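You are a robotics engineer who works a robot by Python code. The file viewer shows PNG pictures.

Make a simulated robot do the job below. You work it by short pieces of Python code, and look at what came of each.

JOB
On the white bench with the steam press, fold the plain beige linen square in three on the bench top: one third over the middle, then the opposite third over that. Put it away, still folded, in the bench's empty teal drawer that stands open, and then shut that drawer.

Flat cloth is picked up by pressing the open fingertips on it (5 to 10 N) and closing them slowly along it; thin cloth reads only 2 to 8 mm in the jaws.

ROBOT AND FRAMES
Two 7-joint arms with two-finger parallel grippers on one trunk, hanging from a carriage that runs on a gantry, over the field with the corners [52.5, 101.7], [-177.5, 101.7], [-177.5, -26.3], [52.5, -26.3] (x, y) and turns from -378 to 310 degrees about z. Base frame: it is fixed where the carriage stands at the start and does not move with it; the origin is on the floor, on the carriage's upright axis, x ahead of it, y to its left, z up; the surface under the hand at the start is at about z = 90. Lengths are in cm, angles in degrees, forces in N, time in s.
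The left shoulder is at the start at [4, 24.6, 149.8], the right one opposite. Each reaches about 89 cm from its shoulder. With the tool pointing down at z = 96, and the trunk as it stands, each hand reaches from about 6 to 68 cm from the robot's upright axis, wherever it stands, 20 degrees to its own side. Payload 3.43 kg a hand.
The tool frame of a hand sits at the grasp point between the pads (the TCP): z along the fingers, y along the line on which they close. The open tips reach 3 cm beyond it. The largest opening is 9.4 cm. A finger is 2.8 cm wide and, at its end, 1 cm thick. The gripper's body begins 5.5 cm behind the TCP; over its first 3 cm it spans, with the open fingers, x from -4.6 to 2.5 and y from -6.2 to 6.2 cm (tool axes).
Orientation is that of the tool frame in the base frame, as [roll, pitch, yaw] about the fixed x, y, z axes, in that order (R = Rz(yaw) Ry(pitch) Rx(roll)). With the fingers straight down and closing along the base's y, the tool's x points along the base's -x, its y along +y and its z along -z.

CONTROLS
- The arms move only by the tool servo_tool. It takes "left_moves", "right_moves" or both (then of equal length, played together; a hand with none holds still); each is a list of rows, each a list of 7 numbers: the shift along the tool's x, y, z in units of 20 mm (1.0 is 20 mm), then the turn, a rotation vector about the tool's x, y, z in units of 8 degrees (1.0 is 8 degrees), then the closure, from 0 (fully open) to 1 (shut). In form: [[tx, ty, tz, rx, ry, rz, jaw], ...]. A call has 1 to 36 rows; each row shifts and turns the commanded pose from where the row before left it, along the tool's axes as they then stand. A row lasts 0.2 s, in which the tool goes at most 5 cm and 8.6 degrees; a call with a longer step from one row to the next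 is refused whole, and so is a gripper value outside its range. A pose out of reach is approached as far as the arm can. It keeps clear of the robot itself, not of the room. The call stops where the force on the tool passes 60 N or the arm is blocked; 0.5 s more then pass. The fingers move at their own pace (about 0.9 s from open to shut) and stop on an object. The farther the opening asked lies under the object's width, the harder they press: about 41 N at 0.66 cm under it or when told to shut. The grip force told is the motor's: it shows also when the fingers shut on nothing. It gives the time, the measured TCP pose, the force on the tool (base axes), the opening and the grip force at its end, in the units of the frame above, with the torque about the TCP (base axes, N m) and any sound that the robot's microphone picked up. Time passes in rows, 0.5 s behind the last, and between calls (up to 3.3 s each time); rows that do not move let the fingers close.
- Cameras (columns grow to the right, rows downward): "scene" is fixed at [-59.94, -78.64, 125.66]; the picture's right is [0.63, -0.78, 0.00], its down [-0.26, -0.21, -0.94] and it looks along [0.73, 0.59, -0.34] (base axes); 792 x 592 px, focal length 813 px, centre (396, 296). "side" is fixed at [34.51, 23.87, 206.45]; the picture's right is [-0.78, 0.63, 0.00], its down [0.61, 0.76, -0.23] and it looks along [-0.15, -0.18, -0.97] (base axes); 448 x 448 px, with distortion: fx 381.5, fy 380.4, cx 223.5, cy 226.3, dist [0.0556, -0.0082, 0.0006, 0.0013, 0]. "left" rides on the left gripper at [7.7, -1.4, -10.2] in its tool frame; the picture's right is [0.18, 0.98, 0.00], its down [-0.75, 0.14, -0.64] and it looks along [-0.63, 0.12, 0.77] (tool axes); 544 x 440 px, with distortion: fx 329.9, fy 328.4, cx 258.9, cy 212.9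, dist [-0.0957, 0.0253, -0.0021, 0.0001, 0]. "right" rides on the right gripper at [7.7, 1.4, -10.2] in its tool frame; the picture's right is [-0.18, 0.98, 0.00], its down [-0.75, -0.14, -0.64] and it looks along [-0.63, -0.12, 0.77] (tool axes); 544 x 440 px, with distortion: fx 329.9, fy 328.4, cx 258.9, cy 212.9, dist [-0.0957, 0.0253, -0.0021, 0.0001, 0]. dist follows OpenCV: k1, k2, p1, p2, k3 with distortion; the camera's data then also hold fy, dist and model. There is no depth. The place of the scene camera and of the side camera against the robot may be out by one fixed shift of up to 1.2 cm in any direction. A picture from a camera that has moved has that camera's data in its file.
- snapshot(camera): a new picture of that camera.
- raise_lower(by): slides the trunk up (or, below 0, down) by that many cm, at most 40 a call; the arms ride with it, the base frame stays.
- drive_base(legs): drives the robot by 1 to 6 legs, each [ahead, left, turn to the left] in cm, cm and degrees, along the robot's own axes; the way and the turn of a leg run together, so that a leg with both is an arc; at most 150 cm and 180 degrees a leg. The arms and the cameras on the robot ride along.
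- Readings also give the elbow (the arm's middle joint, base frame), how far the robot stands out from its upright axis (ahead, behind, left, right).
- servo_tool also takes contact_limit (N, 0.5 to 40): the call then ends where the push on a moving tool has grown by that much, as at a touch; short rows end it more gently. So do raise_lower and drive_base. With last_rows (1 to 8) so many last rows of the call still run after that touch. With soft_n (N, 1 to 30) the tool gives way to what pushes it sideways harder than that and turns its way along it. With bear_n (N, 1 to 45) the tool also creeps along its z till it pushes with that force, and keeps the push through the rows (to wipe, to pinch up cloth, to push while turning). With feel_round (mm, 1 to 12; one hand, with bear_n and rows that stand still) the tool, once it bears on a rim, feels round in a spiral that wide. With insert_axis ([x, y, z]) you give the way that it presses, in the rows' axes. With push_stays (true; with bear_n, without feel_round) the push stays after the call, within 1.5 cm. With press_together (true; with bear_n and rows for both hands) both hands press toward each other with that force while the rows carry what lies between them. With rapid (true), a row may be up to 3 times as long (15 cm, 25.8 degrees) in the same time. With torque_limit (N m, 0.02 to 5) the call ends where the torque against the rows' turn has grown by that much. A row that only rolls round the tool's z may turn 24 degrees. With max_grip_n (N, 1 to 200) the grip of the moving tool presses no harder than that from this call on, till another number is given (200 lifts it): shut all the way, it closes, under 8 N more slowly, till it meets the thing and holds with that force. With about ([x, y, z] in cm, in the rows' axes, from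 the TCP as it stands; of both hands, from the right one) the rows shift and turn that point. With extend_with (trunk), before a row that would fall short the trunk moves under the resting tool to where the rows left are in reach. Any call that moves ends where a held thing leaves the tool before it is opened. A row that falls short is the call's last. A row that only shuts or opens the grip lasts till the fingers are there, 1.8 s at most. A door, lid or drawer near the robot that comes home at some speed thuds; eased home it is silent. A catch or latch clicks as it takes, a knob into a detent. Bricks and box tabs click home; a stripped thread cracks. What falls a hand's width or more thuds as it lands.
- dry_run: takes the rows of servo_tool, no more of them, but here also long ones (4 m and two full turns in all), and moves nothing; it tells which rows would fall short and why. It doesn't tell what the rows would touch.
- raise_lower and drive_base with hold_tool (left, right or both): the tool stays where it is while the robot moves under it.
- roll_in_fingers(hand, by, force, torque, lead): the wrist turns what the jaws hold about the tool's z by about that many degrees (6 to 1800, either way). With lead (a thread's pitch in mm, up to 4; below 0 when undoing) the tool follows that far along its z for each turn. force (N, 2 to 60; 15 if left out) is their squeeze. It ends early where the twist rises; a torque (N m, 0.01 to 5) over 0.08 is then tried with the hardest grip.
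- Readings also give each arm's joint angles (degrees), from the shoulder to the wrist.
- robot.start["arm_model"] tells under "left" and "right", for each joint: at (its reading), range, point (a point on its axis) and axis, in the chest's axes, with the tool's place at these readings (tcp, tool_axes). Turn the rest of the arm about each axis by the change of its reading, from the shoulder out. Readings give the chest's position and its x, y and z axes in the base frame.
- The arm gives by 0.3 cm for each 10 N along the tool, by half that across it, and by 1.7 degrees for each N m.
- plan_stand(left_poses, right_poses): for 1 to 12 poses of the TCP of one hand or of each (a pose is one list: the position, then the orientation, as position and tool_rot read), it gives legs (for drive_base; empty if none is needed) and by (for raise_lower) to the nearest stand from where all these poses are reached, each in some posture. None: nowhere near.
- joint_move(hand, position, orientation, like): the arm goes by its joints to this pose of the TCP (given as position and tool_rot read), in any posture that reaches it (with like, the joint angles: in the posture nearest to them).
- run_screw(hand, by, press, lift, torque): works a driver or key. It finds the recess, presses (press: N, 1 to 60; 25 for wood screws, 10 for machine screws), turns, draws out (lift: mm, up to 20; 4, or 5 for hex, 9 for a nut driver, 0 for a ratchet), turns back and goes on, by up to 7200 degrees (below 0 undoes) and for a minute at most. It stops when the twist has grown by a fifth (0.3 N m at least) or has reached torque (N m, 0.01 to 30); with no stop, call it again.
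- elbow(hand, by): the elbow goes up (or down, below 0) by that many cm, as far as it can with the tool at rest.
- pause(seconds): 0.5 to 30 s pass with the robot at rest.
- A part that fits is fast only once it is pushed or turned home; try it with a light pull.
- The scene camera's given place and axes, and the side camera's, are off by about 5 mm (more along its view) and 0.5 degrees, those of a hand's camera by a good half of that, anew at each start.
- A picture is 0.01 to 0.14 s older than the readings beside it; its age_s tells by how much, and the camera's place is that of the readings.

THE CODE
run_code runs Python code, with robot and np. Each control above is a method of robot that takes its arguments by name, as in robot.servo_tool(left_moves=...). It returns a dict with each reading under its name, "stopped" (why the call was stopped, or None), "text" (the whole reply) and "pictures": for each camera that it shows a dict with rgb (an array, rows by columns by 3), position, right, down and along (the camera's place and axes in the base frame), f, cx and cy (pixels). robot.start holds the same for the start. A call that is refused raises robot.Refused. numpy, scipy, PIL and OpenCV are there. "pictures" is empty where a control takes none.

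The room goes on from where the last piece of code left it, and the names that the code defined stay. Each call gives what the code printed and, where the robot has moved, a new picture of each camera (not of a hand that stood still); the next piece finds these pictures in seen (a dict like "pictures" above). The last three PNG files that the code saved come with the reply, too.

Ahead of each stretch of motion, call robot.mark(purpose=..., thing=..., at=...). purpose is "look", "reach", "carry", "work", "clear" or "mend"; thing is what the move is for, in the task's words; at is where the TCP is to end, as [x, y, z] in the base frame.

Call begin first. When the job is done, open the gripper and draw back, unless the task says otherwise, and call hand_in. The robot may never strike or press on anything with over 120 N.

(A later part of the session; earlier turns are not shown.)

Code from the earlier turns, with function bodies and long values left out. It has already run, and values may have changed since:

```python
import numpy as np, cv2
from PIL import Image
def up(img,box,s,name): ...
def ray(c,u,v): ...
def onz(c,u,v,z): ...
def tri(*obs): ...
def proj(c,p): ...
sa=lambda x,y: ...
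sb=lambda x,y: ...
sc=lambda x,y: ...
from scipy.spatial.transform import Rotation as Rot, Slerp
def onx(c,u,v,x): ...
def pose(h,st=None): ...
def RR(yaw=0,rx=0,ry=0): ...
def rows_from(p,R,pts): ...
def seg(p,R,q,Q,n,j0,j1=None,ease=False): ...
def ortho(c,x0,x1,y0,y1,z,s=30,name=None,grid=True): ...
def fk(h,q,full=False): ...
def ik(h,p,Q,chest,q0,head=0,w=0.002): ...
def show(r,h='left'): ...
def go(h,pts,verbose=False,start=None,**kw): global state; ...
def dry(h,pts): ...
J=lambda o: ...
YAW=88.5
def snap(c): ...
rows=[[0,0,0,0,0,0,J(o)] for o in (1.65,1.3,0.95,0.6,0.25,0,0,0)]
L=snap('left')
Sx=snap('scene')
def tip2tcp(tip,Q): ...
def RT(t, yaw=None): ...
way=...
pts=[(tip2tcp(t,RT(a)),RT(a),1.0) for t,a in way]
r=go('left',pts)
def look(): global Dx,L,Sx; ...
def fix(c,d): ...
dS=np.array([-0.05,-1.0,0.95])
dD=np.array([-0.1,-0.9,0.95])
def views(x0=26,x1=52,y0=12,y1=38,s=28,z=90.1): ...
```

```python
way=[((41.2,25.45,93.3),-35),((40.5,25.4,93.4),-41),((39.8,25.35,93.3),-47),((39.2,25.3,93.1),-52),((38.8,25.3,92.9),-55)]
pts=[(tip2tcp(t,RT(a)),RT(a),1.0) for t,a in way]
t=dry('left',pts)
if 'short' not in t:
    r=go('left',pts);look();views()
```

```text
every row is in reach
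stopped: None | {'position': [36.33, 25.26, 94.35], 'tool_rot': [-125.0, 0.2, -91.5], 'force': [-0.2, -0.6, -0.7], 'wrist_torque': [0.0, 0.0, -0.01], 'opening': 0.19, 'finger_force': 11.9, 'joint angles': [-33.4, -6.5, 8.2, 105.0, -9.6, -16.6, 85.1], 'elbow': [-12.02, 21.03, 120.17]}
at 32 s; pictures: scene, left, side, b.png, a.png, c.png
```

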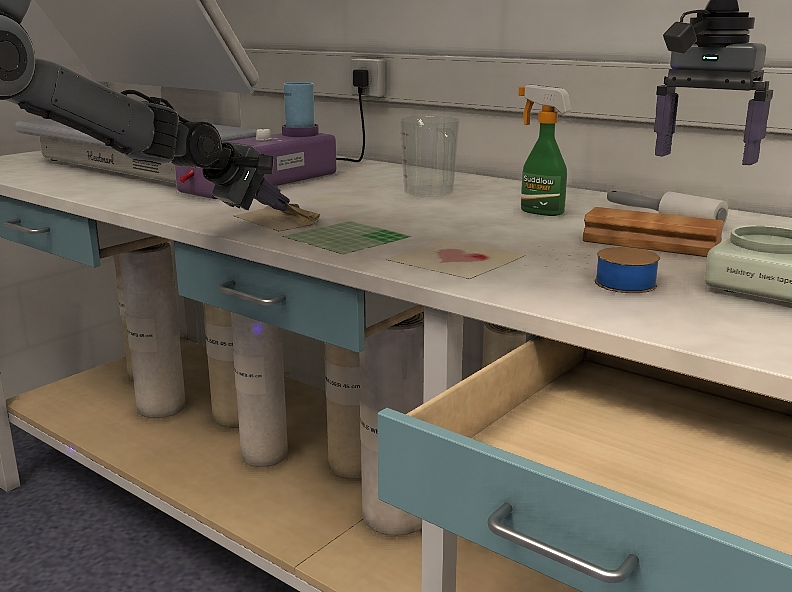

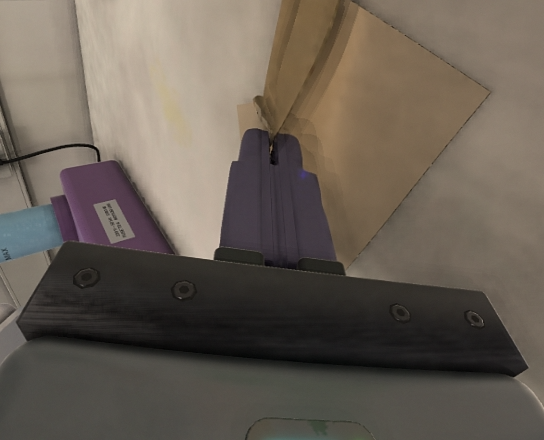

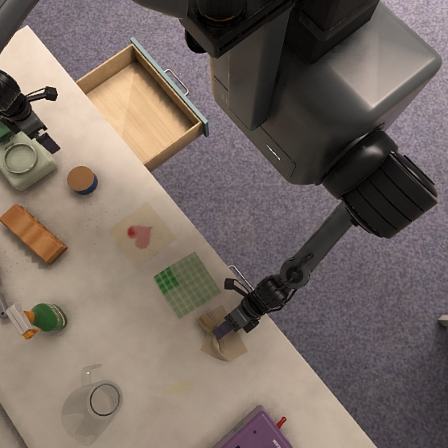

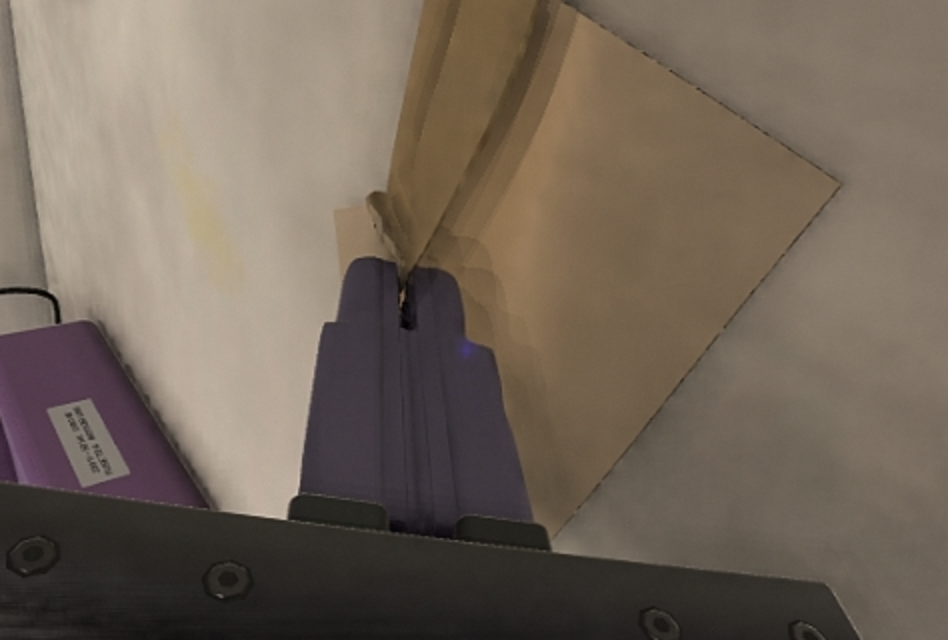

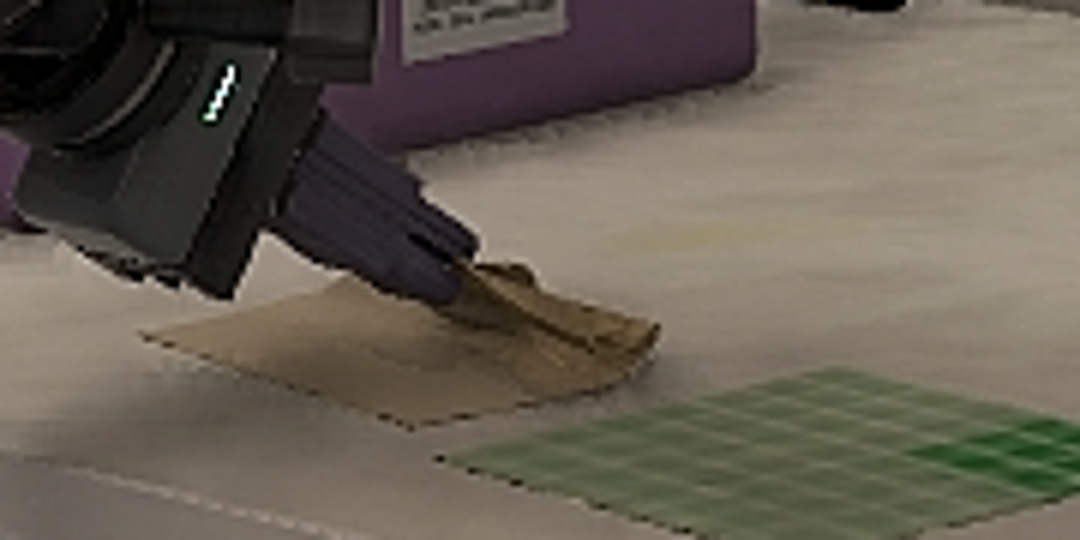

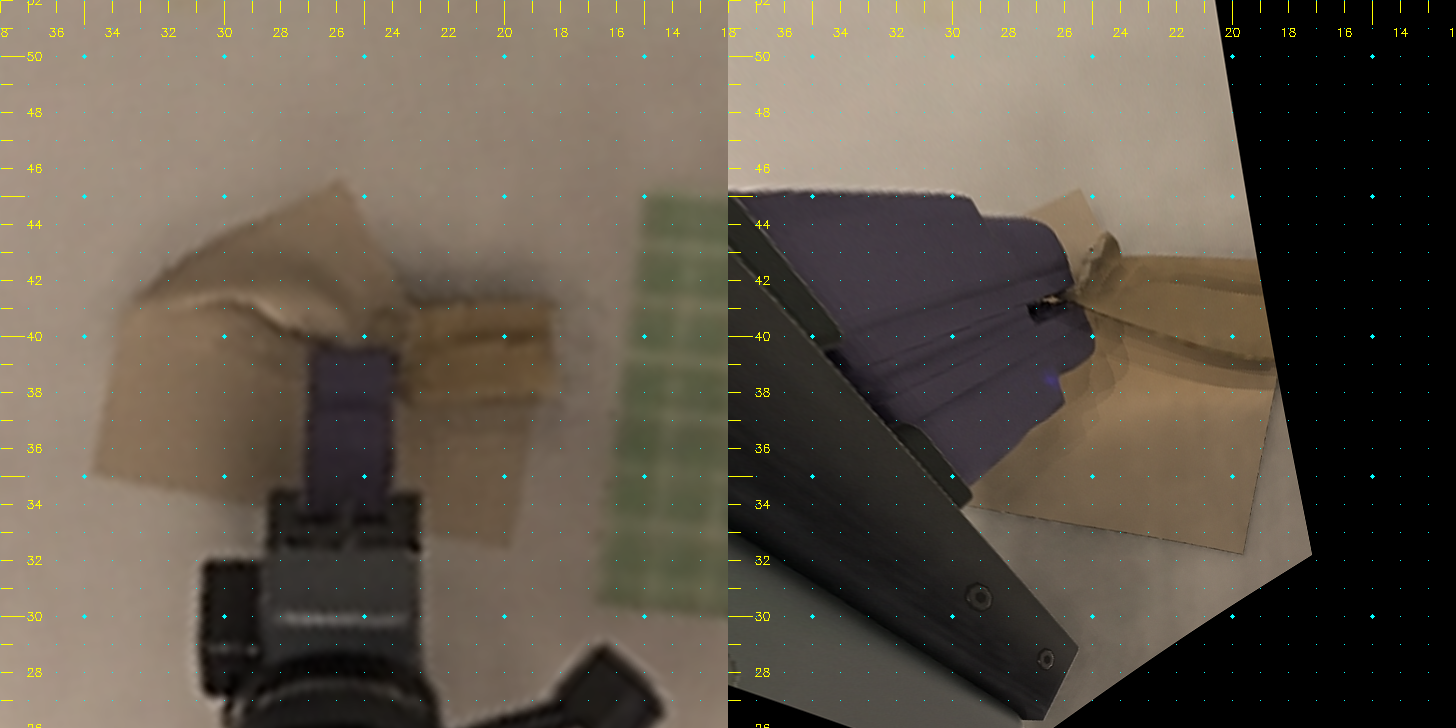

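```python
robot.mark(purpose='mend',thing='lay the beige linen square flat again',at=[45.2,25.2,93.5])
way=[((39.5,25.3,93.4),-48),((40.5,25.35,93.7),-41),((41.6,25.35,93.7),-33),((42.7,25.3,93.4),-25),((43.6,25.3,92.8),-17),((44.4,25.25,92.0),-10),((44.9,25.2,91.3),-4),((45.2,25.2,90.7),0)]
pts=[(tip2tcp(t,RT(a)),RT(a),1.0) for t,a in way]
r=go('left',pts);look();views()
```

```text
stopped: None | {'position': [45.01, 25.28, 93.7], 'tool_rot': [-180.0, -0.2, -91.4], 'force': [-0.5, -0.4, 0.3], 'wrist_torque': [-0.02, 0.0, -0.02], 'opening': 0.19, 'finger_force': 11.9, 'joint angles': [3.2, -0.2, 0.5, 86.4, 3.3, -89.7, 84.9], 'elbow': [8.94, 24.33, 116.13]}
at 34 s; pictures: scene, left, side, b.png, a.png, c.png
```

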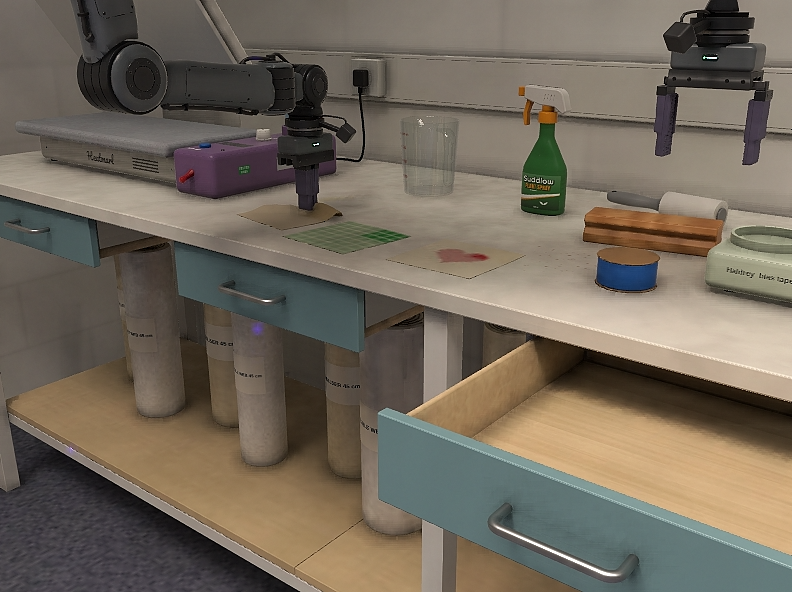

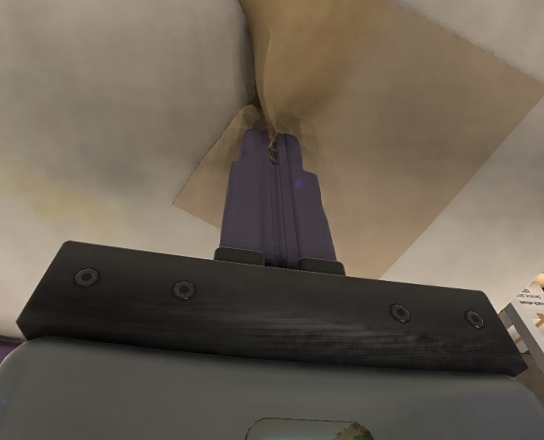

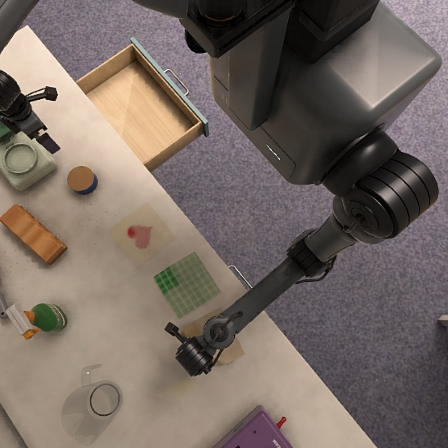

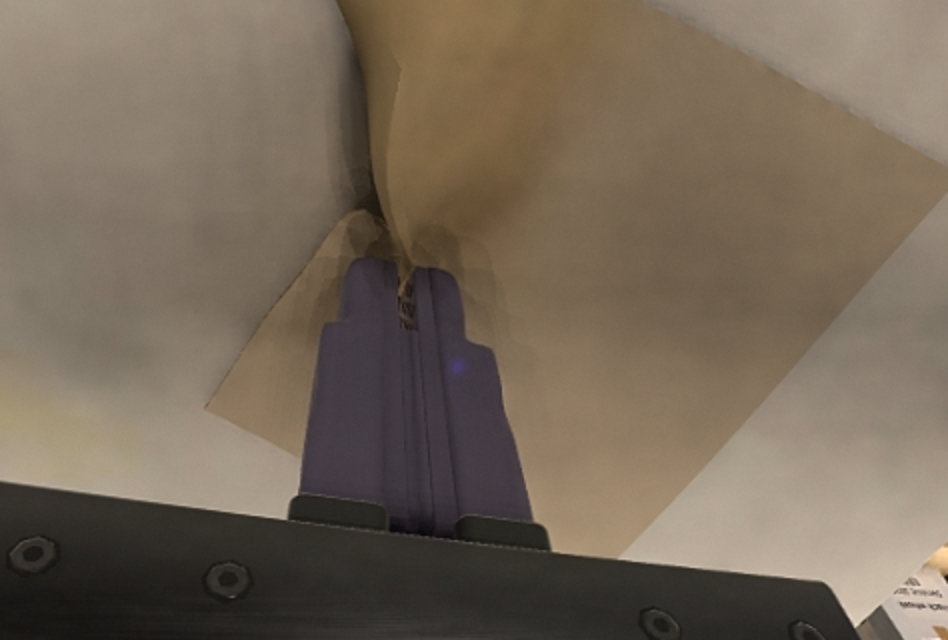

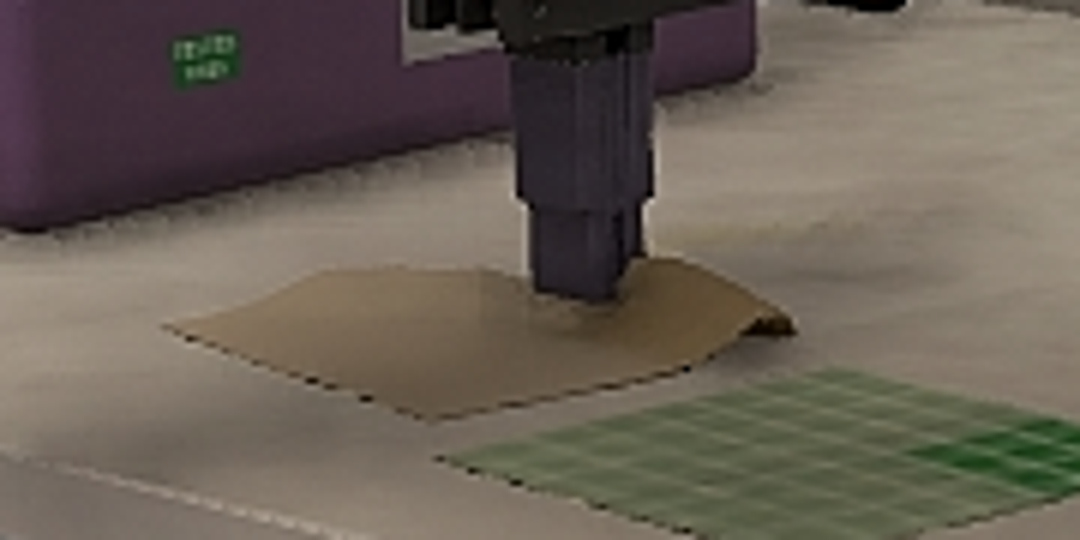

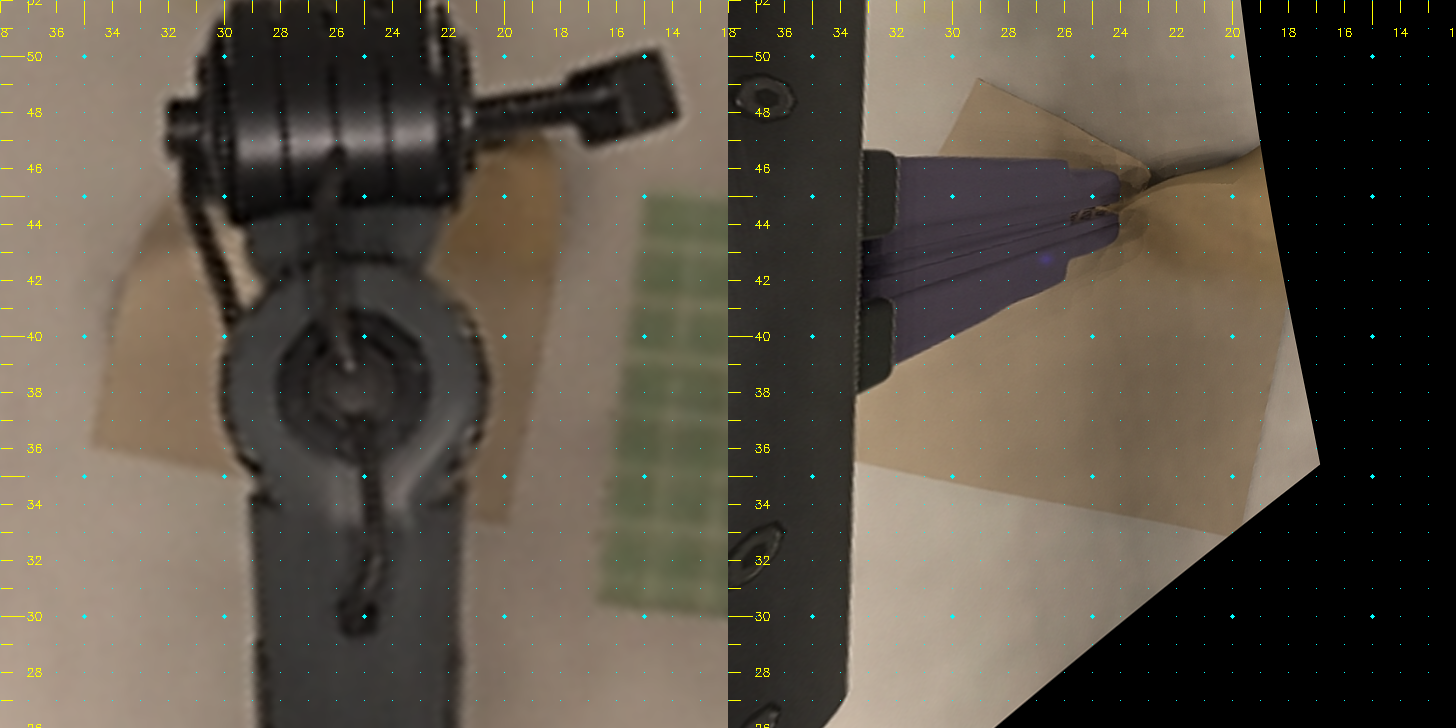

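```python
robot.mark(purpose='clear',thing='let go of the beige linen square',at=[45.0,25.3,96.5])
Q=RT(0)
pts=[(np.array([45.05,25.28,93.7]),Q,0.8),(np.array([45.05,25.28,93.8]),Q,0.6),(np.array([45.05,25.28,94.2]),Q,0.45),(np.array([45.05,25.28,95.2]),Q,0.4),(np.array([45.0,25.28,96.5]),Q,0.4)]
r=go('left',pts);look();views()
```

```text
stopped: None | {'position': [45.18, 25.33, 96.53], 'tool_rot': [180.0, -0.2, -92.0], 'force': [1.1, -0.2, -0.4], 'wrist_torque': [0.0, -0.02, 0.01], 'opening': 5.63, 'finger_force': 0.1, 'joint angles': [3.1, 0.1, 0.4, 90.9, 3.4, -94.0, 84.3], 'elbow': [9.06, 24.64, 116.07]}
at 36 s; pictures: scene, left, side, b.png, a.png, c.png
```

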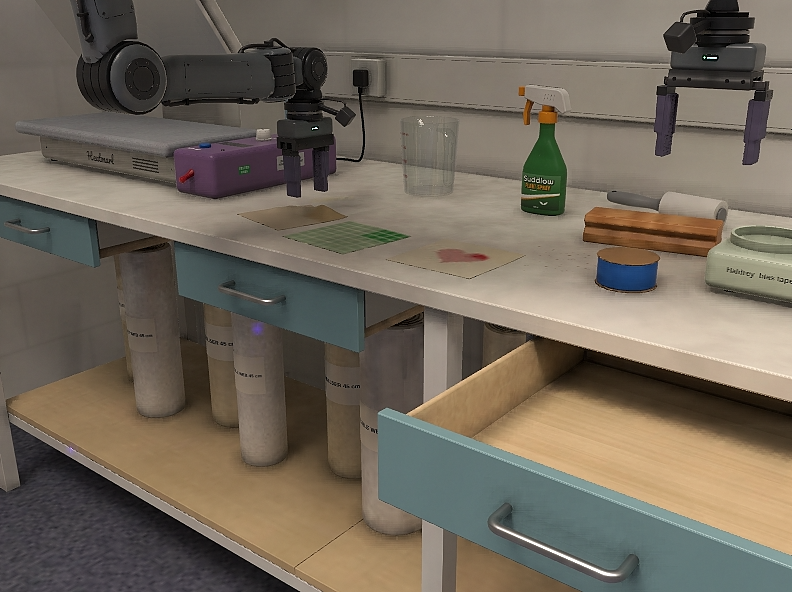

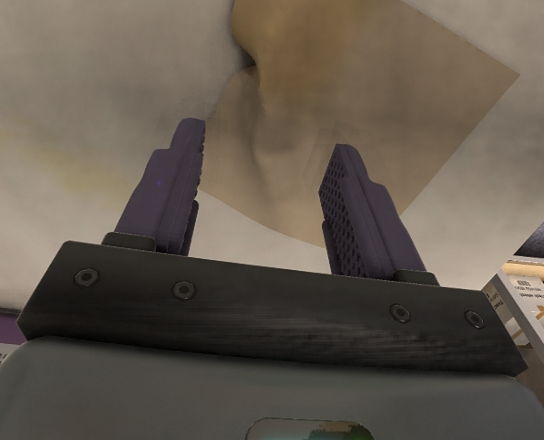

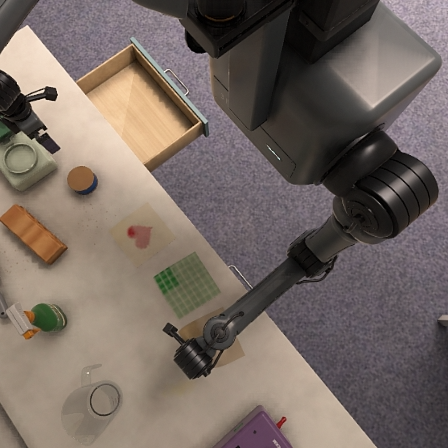

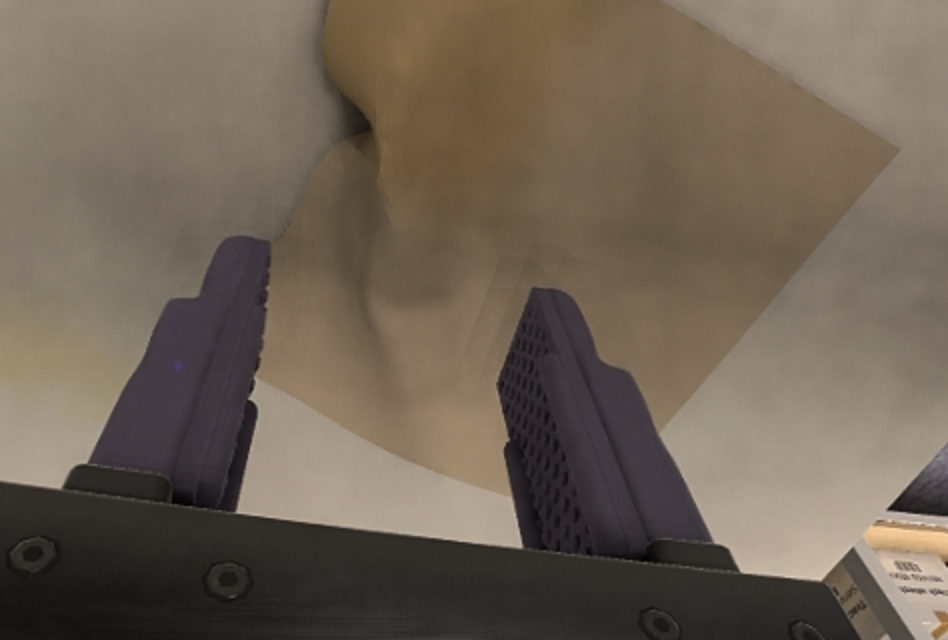

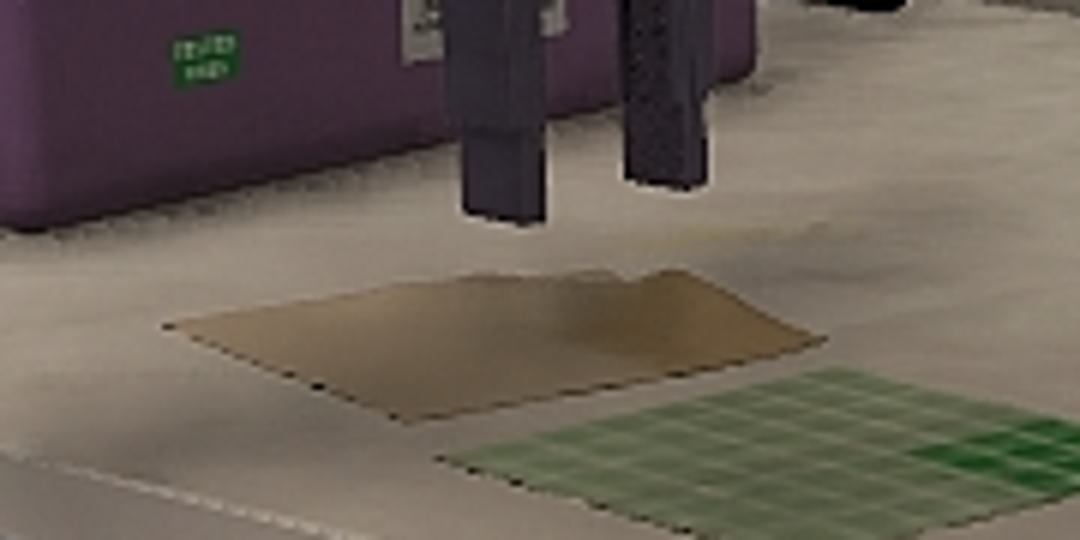

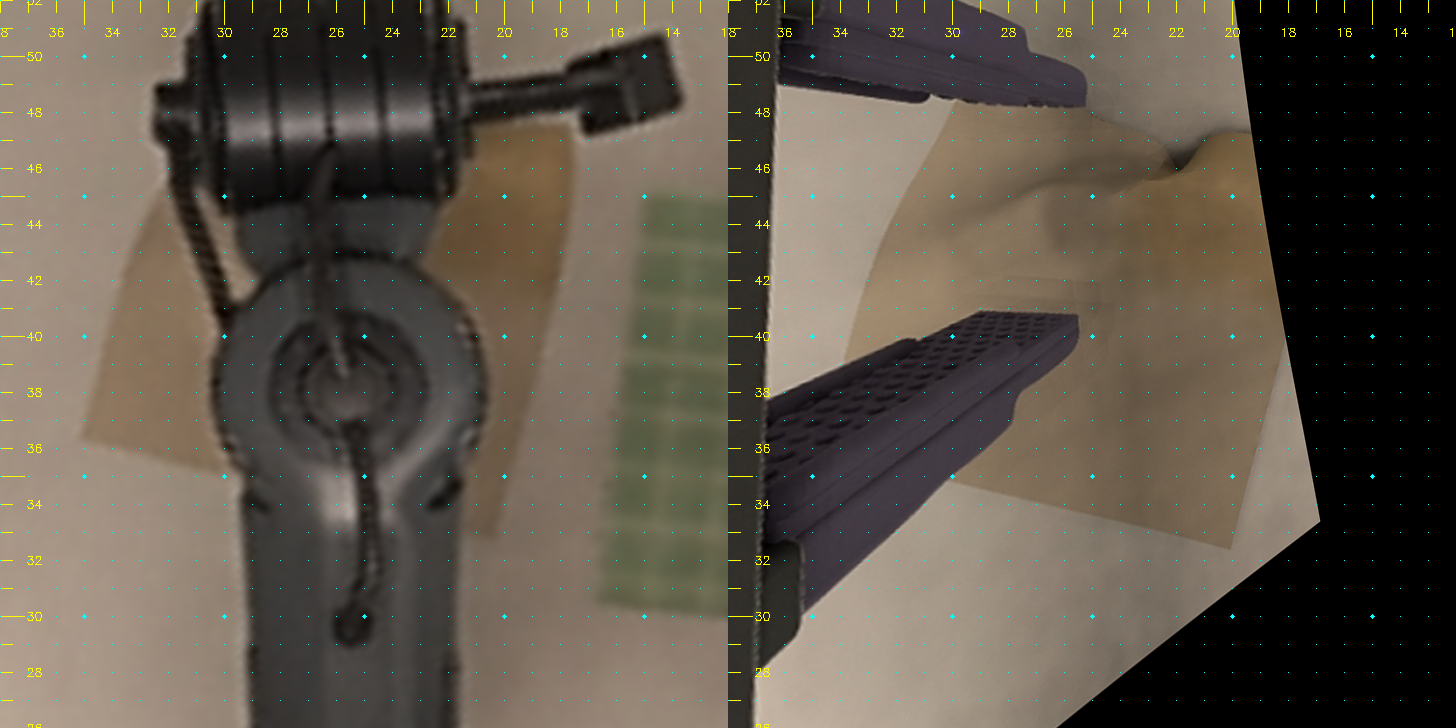

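```python
L=snap('left');Sx=snap('scene')
def enh(img,box,s,name,g=2.2):
    x0,y0,x1,y1=box
    a=img[y0:y1,x0:x1].astype(float);m=a.mean((0,1))
    a=np.clip((a-m)*g+m+20,0,255).astype(np.uint8)
    Image.fromarray(a).resize(((x1-x0)*s,(y1-y0)*s),Image.BICUBIC).save(name)
enh(L['rgb'],(170,0,544,280),3,'b.png')
enh(Sx['rgb'],(225,190,360,240),10,'a.png')
print([onz(L,*p,90.1) for p in [(519,74),(400,215),(403,0)]])
```

```text
[array([32.44, 20.07, 90.1 ]), array([34.82, 30.06, 90.1 ]), array([39.82, 18.09, 90.1 ])]
at 36 s; pictures: b.png, a.png
```

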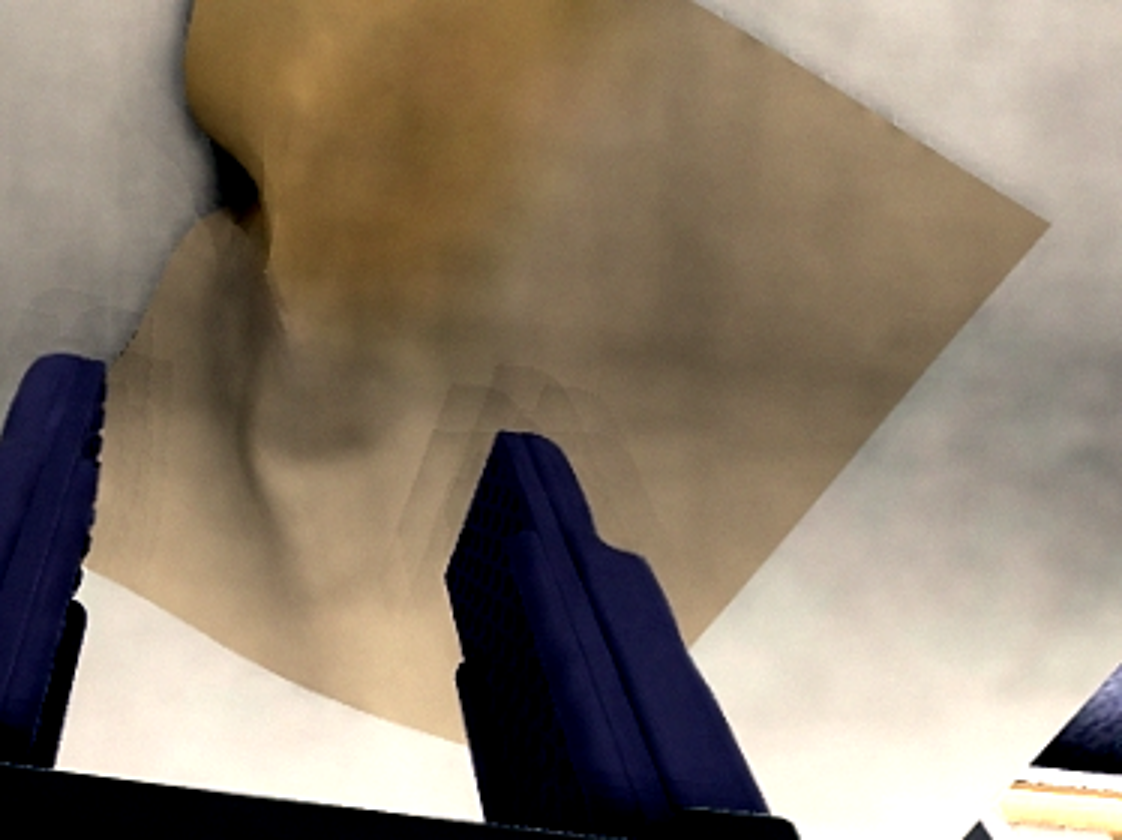

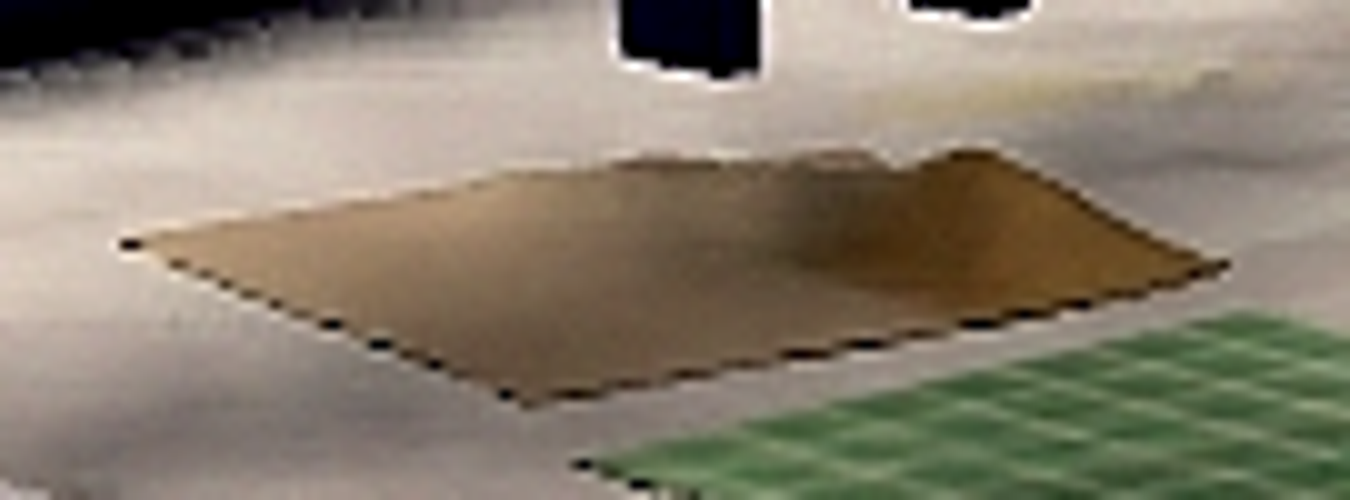

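```python
robot.mark(purpose='reach',thing='near half of the beige linen square',at=[39.55,26.4,93.2])
p,R=pose('left')
Q=RT(0,76.5); a=np.array([39.55,26.4,93.6])
pts=seg(p,R,a+[0.8,-0.2,1.5],Q,4,0.4,J(3.6),ease=True)+[(a+[0.2,0,0.6],Q,J(3.6)),(a,Q,J(3.6))]
r=go('left',pts)
robot.mark(purpose='work',thing='slide the beige linen square until its near edge juts over the bench edge',at=[27.4,30,93.2])
p,R=pose('left')
b=np.array([27.5,30.0,p[2]]);Q2=RT(0,90.3)
pts=[(p,R,J(3.6))]*5+seg(p,R,b,Q2,16,J(3.6),ease=True)+[(b,Q2,J(3.6))]
r=go('left',pts,bear_n=4);look();views(16,42,17,43)
```

```text
stopped: None | {'position': [39.58, 26.35, 93.66], 'tool_rot': [179.8, 0.2, -103.1], 'force': [0.0, 0.1, 0.3], 'wrist_torque': [0.02, 0.03, 0.02], 'opening': 3.62, 'finger_force': 0.0, 'joint angles': [-6.1, 0.0, 2.6, 96.0, -1.3, -90.1, 75.6], 'elbow': [3.74, 24.67, 116.05]}
stopped: None | {'position': [27.63, 29.98, 93.11], 'tool_rot': [-179.7, -0.1, -90.0], 'force': [1.9, -0.4, 4.7], 'wrist_torque': [0.0, 0.05, -0.01], 'opening': 3.6, 'finger_force': 0.0, 'joint angles': [-24.7, -5.7, 11.4, 111.1, 2.4, -85.5, 74.8], 'elbow': [-7.12, 21.77, 117.99]}
at 42 s; pictures: scene, left, side, b.png, a.png, c.png
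```

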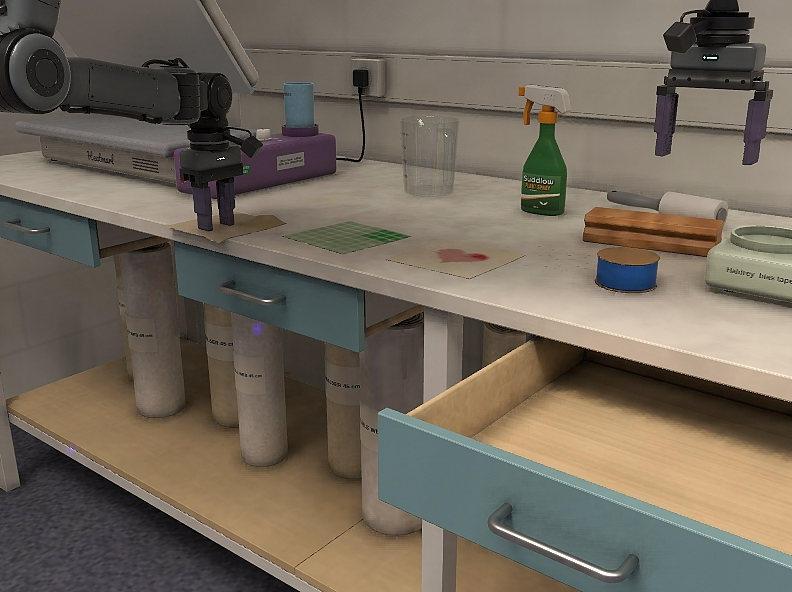

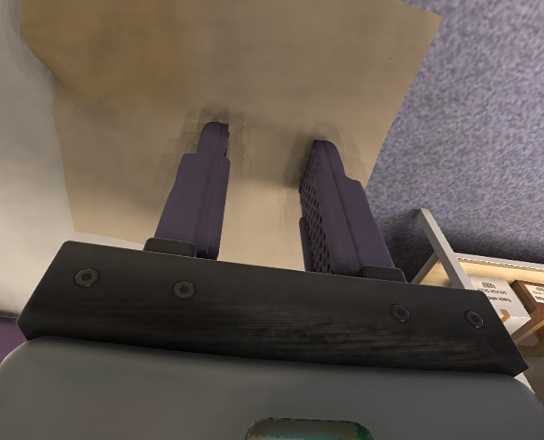

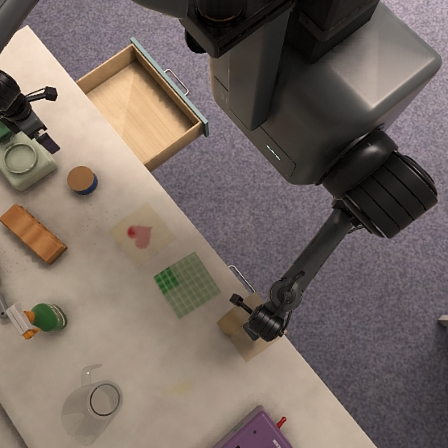

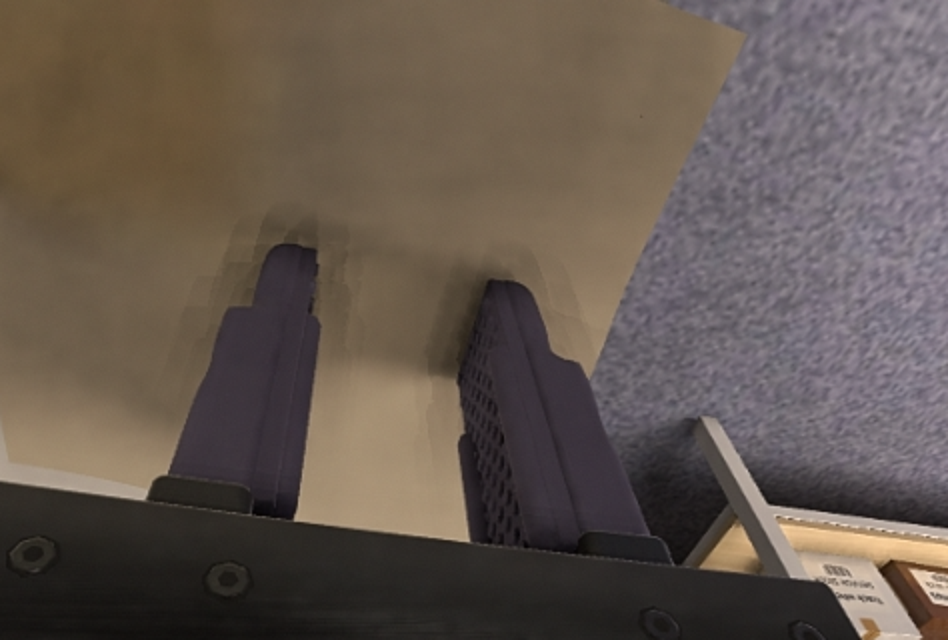

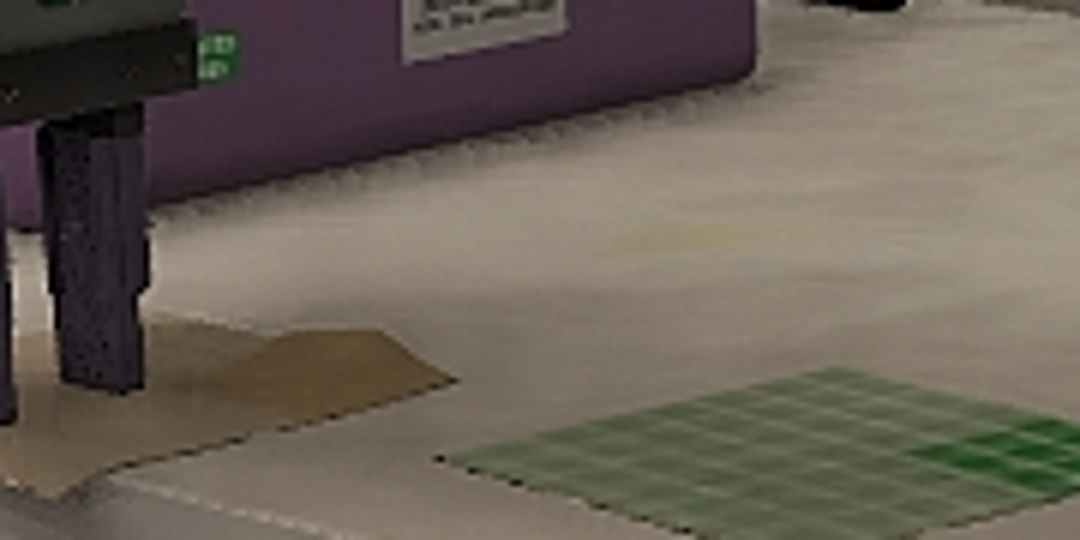

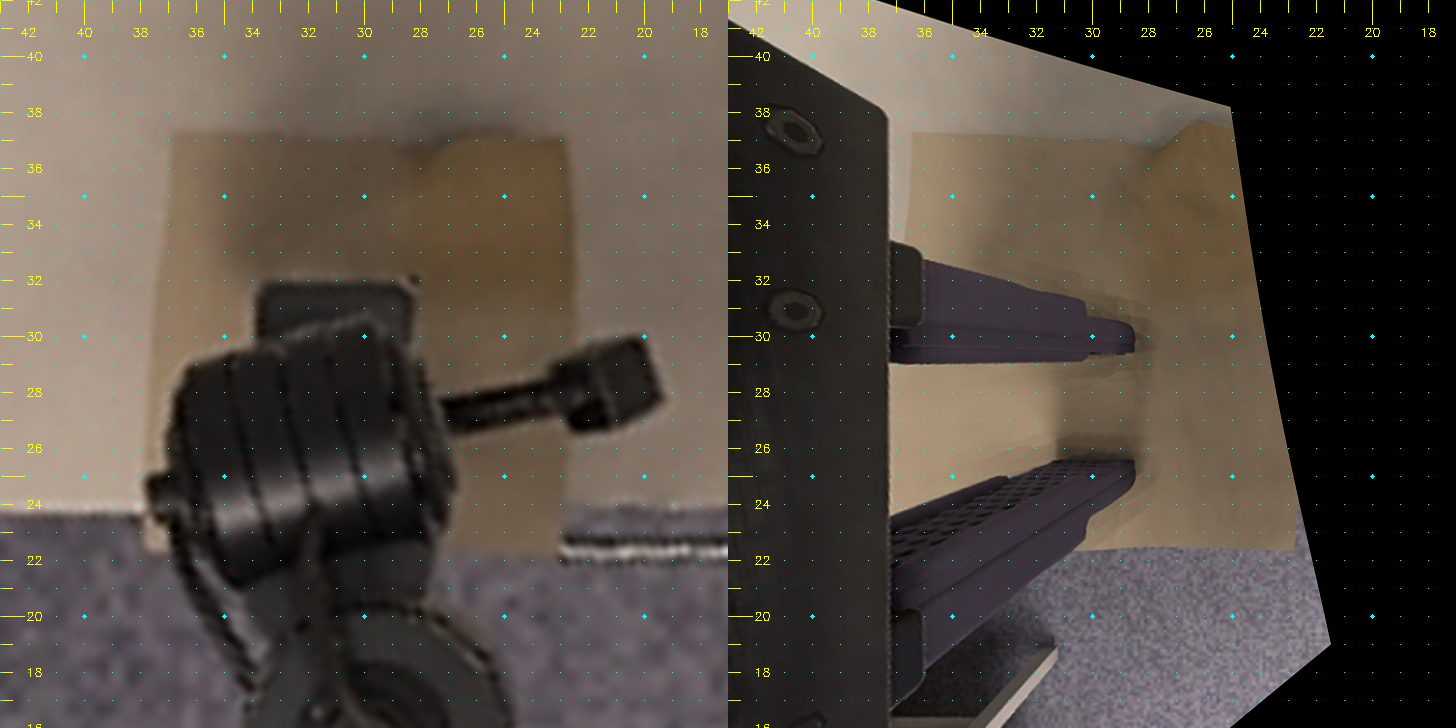

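```python
from scipy.interpolate import CubicSpline, PchipInterpolator
YAW=90.0
print('corner',tri((fix(Sx,dS),218.2,242.3),(L,442,17)))
def tipnow(h='left'):
    p,R=pose(h);return p+R.apply([0,0,3.0])
def curve(keys,n,ease=False):
    # keys: (t, x,y,z of the tips, lean, yaw, opening)
    K=np.array(keys,float);f=PchipInterpolator(K[:,0],K[:,1:],axis=0);out=[]
    for i in range(1,n+1):
        t=i/n
        if ease: t=0.6*t+0.4*(3*t*t-2*t**3)
        v=f(K[0,0]+t*(K[-1,0]-K[0,0]));Q=RT(v[3],v[4])
        out.append((tip2tcp(v[:3],Q),Q,float(np.clip(J(v[5]),0,1))))
    return out
c=tipnow()
keys=[(0,*c,0,90,3.6),(1.5,27.4,30.05,91.7,-2,90,3.6),(3,26,30.1,93.0,-12,90,3.6),(5,24,30.2,93.8,-25,90,3.8),(7,22,30.2,93.8,-38,90,4),(9,20.7,30.2,93.1,-51,90,4),(11,20.5,30.2,92.1,-61,90,4),(12.5,21.3,30.2,91.35,-65,90,4),(14,22.3,30.2,90.85,-65,90,4)]
pts=curve(keys,14)
t=dry('left',pts)
def look(box=(140,150,320,270)):
    global L,Sx,Dx
    L=snap('left');Sx=snap('scene');Dx=snap('side')
    up(L['rgb'],(70,0,544,320),2,'b.png')
    up(Sx['rgb'],box,6,'a.png')
if 'short' not in t:
    robot.mark(purpose='reach',thing='jutting near edge of the beige linen square',at=[20.9,30.2,91.5])
    r=go('left',pts);look();views(16,42,17,43);print(tipnow())
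```

```text
corner (array([21.97, 23.  , 89.74]), [0.26, 0.26])
every row is in reach
stopped: None | {'position': [19.34, 30.07, 92.11], 'tool_rot': [-115.3, 0.0, -89.8], 'force': [-0.2, -0.8, 0.8], 'wrist_torque': [0.0, -0.03, 0.0], 'opening': 3.93, 'finger_force': 0.1, 'joint angles': [-51.2, -8.1, 19.2, 98.9, -21.6, 17.5, 84.7], 'elbow': [-20.31, 20.9, 126.44]}
[22.05 30.08 90.83]
at 46 s; pictures: scene, left, side, b.png, a.png, c.png
```

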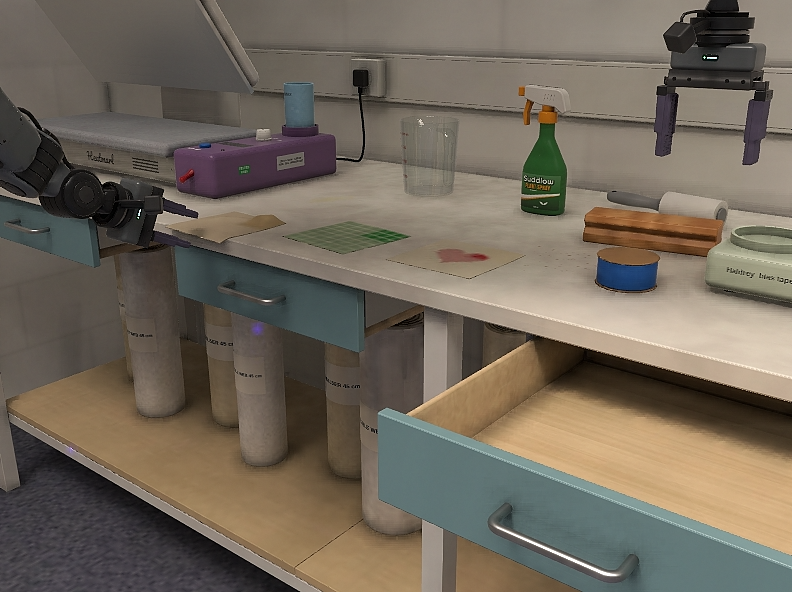

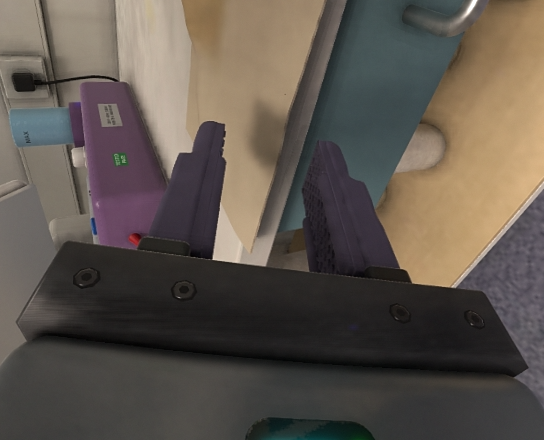

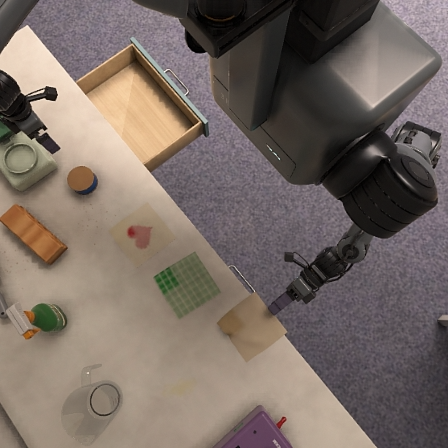

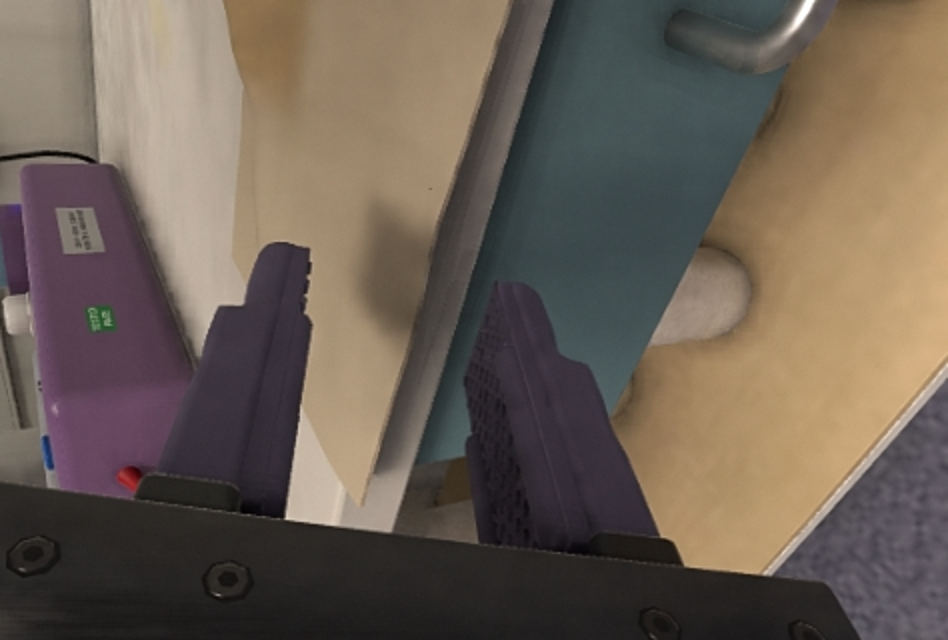

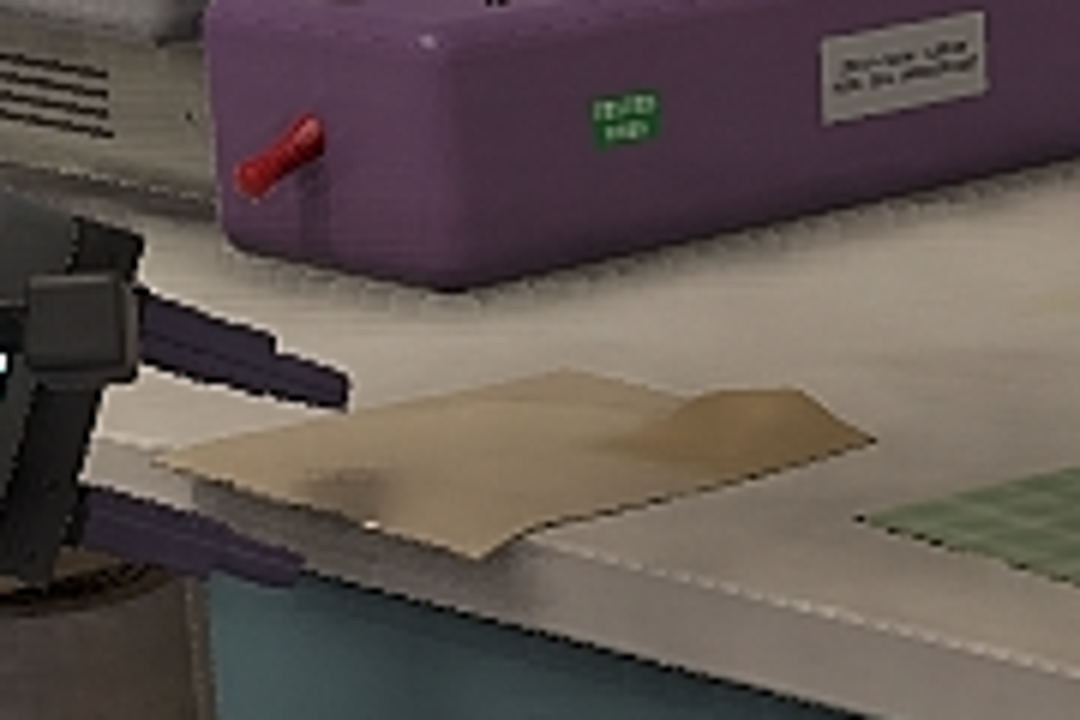

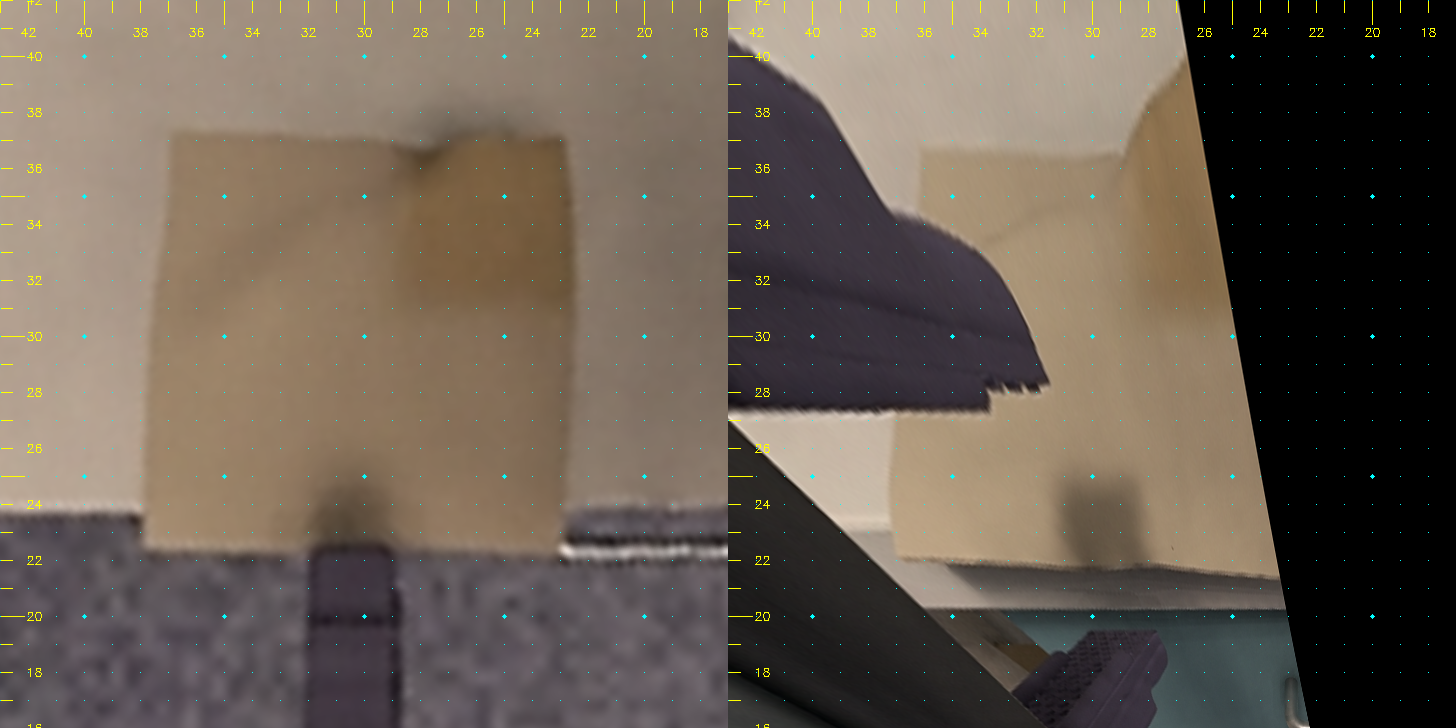

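```python
c=tipnow()
keys=[(0,*c,-64.7,90.2,3.93),(1,22.7,30.1,90.55,-65,90,3.9),(2,23.2,30.12,90.33,-65,90,3.7),(3,23.5,30.15,90.22,-65,90,3.0),(4,23.5,30.15,90.22,-65,90,2.0),(5,23.5,30.15,90.22,-65,90,1.0),(6,23.5,30.15,90.22,-65,90,0),(7,23.5,30.15,90.22,-65,90,0)]
r=go('left',curve(keys,7));look();views(16,42,17,43);print(tipnow())
```

```text
stopped: None | {'position': [20.96, 30.23, 91.69], 'tool_rot': [-114.7, -0.1, -89.8], 'force': [1.2, 0.0, 4.0], 'wrist_torque': [-0.07, -0.18, -0.01], 'opening': 0.17, 'finger_force': 40.4, 'joint angles': [-48.9, -7.7, 19.0, 97.6, -21.3, 16.8, 84.8], 'elbow': [-19.54, 21.16, 125.42]}
[23.69 30.24 90.44]
at 48 s; pictures: scene, left, side, b.png, a.png, c.png
```

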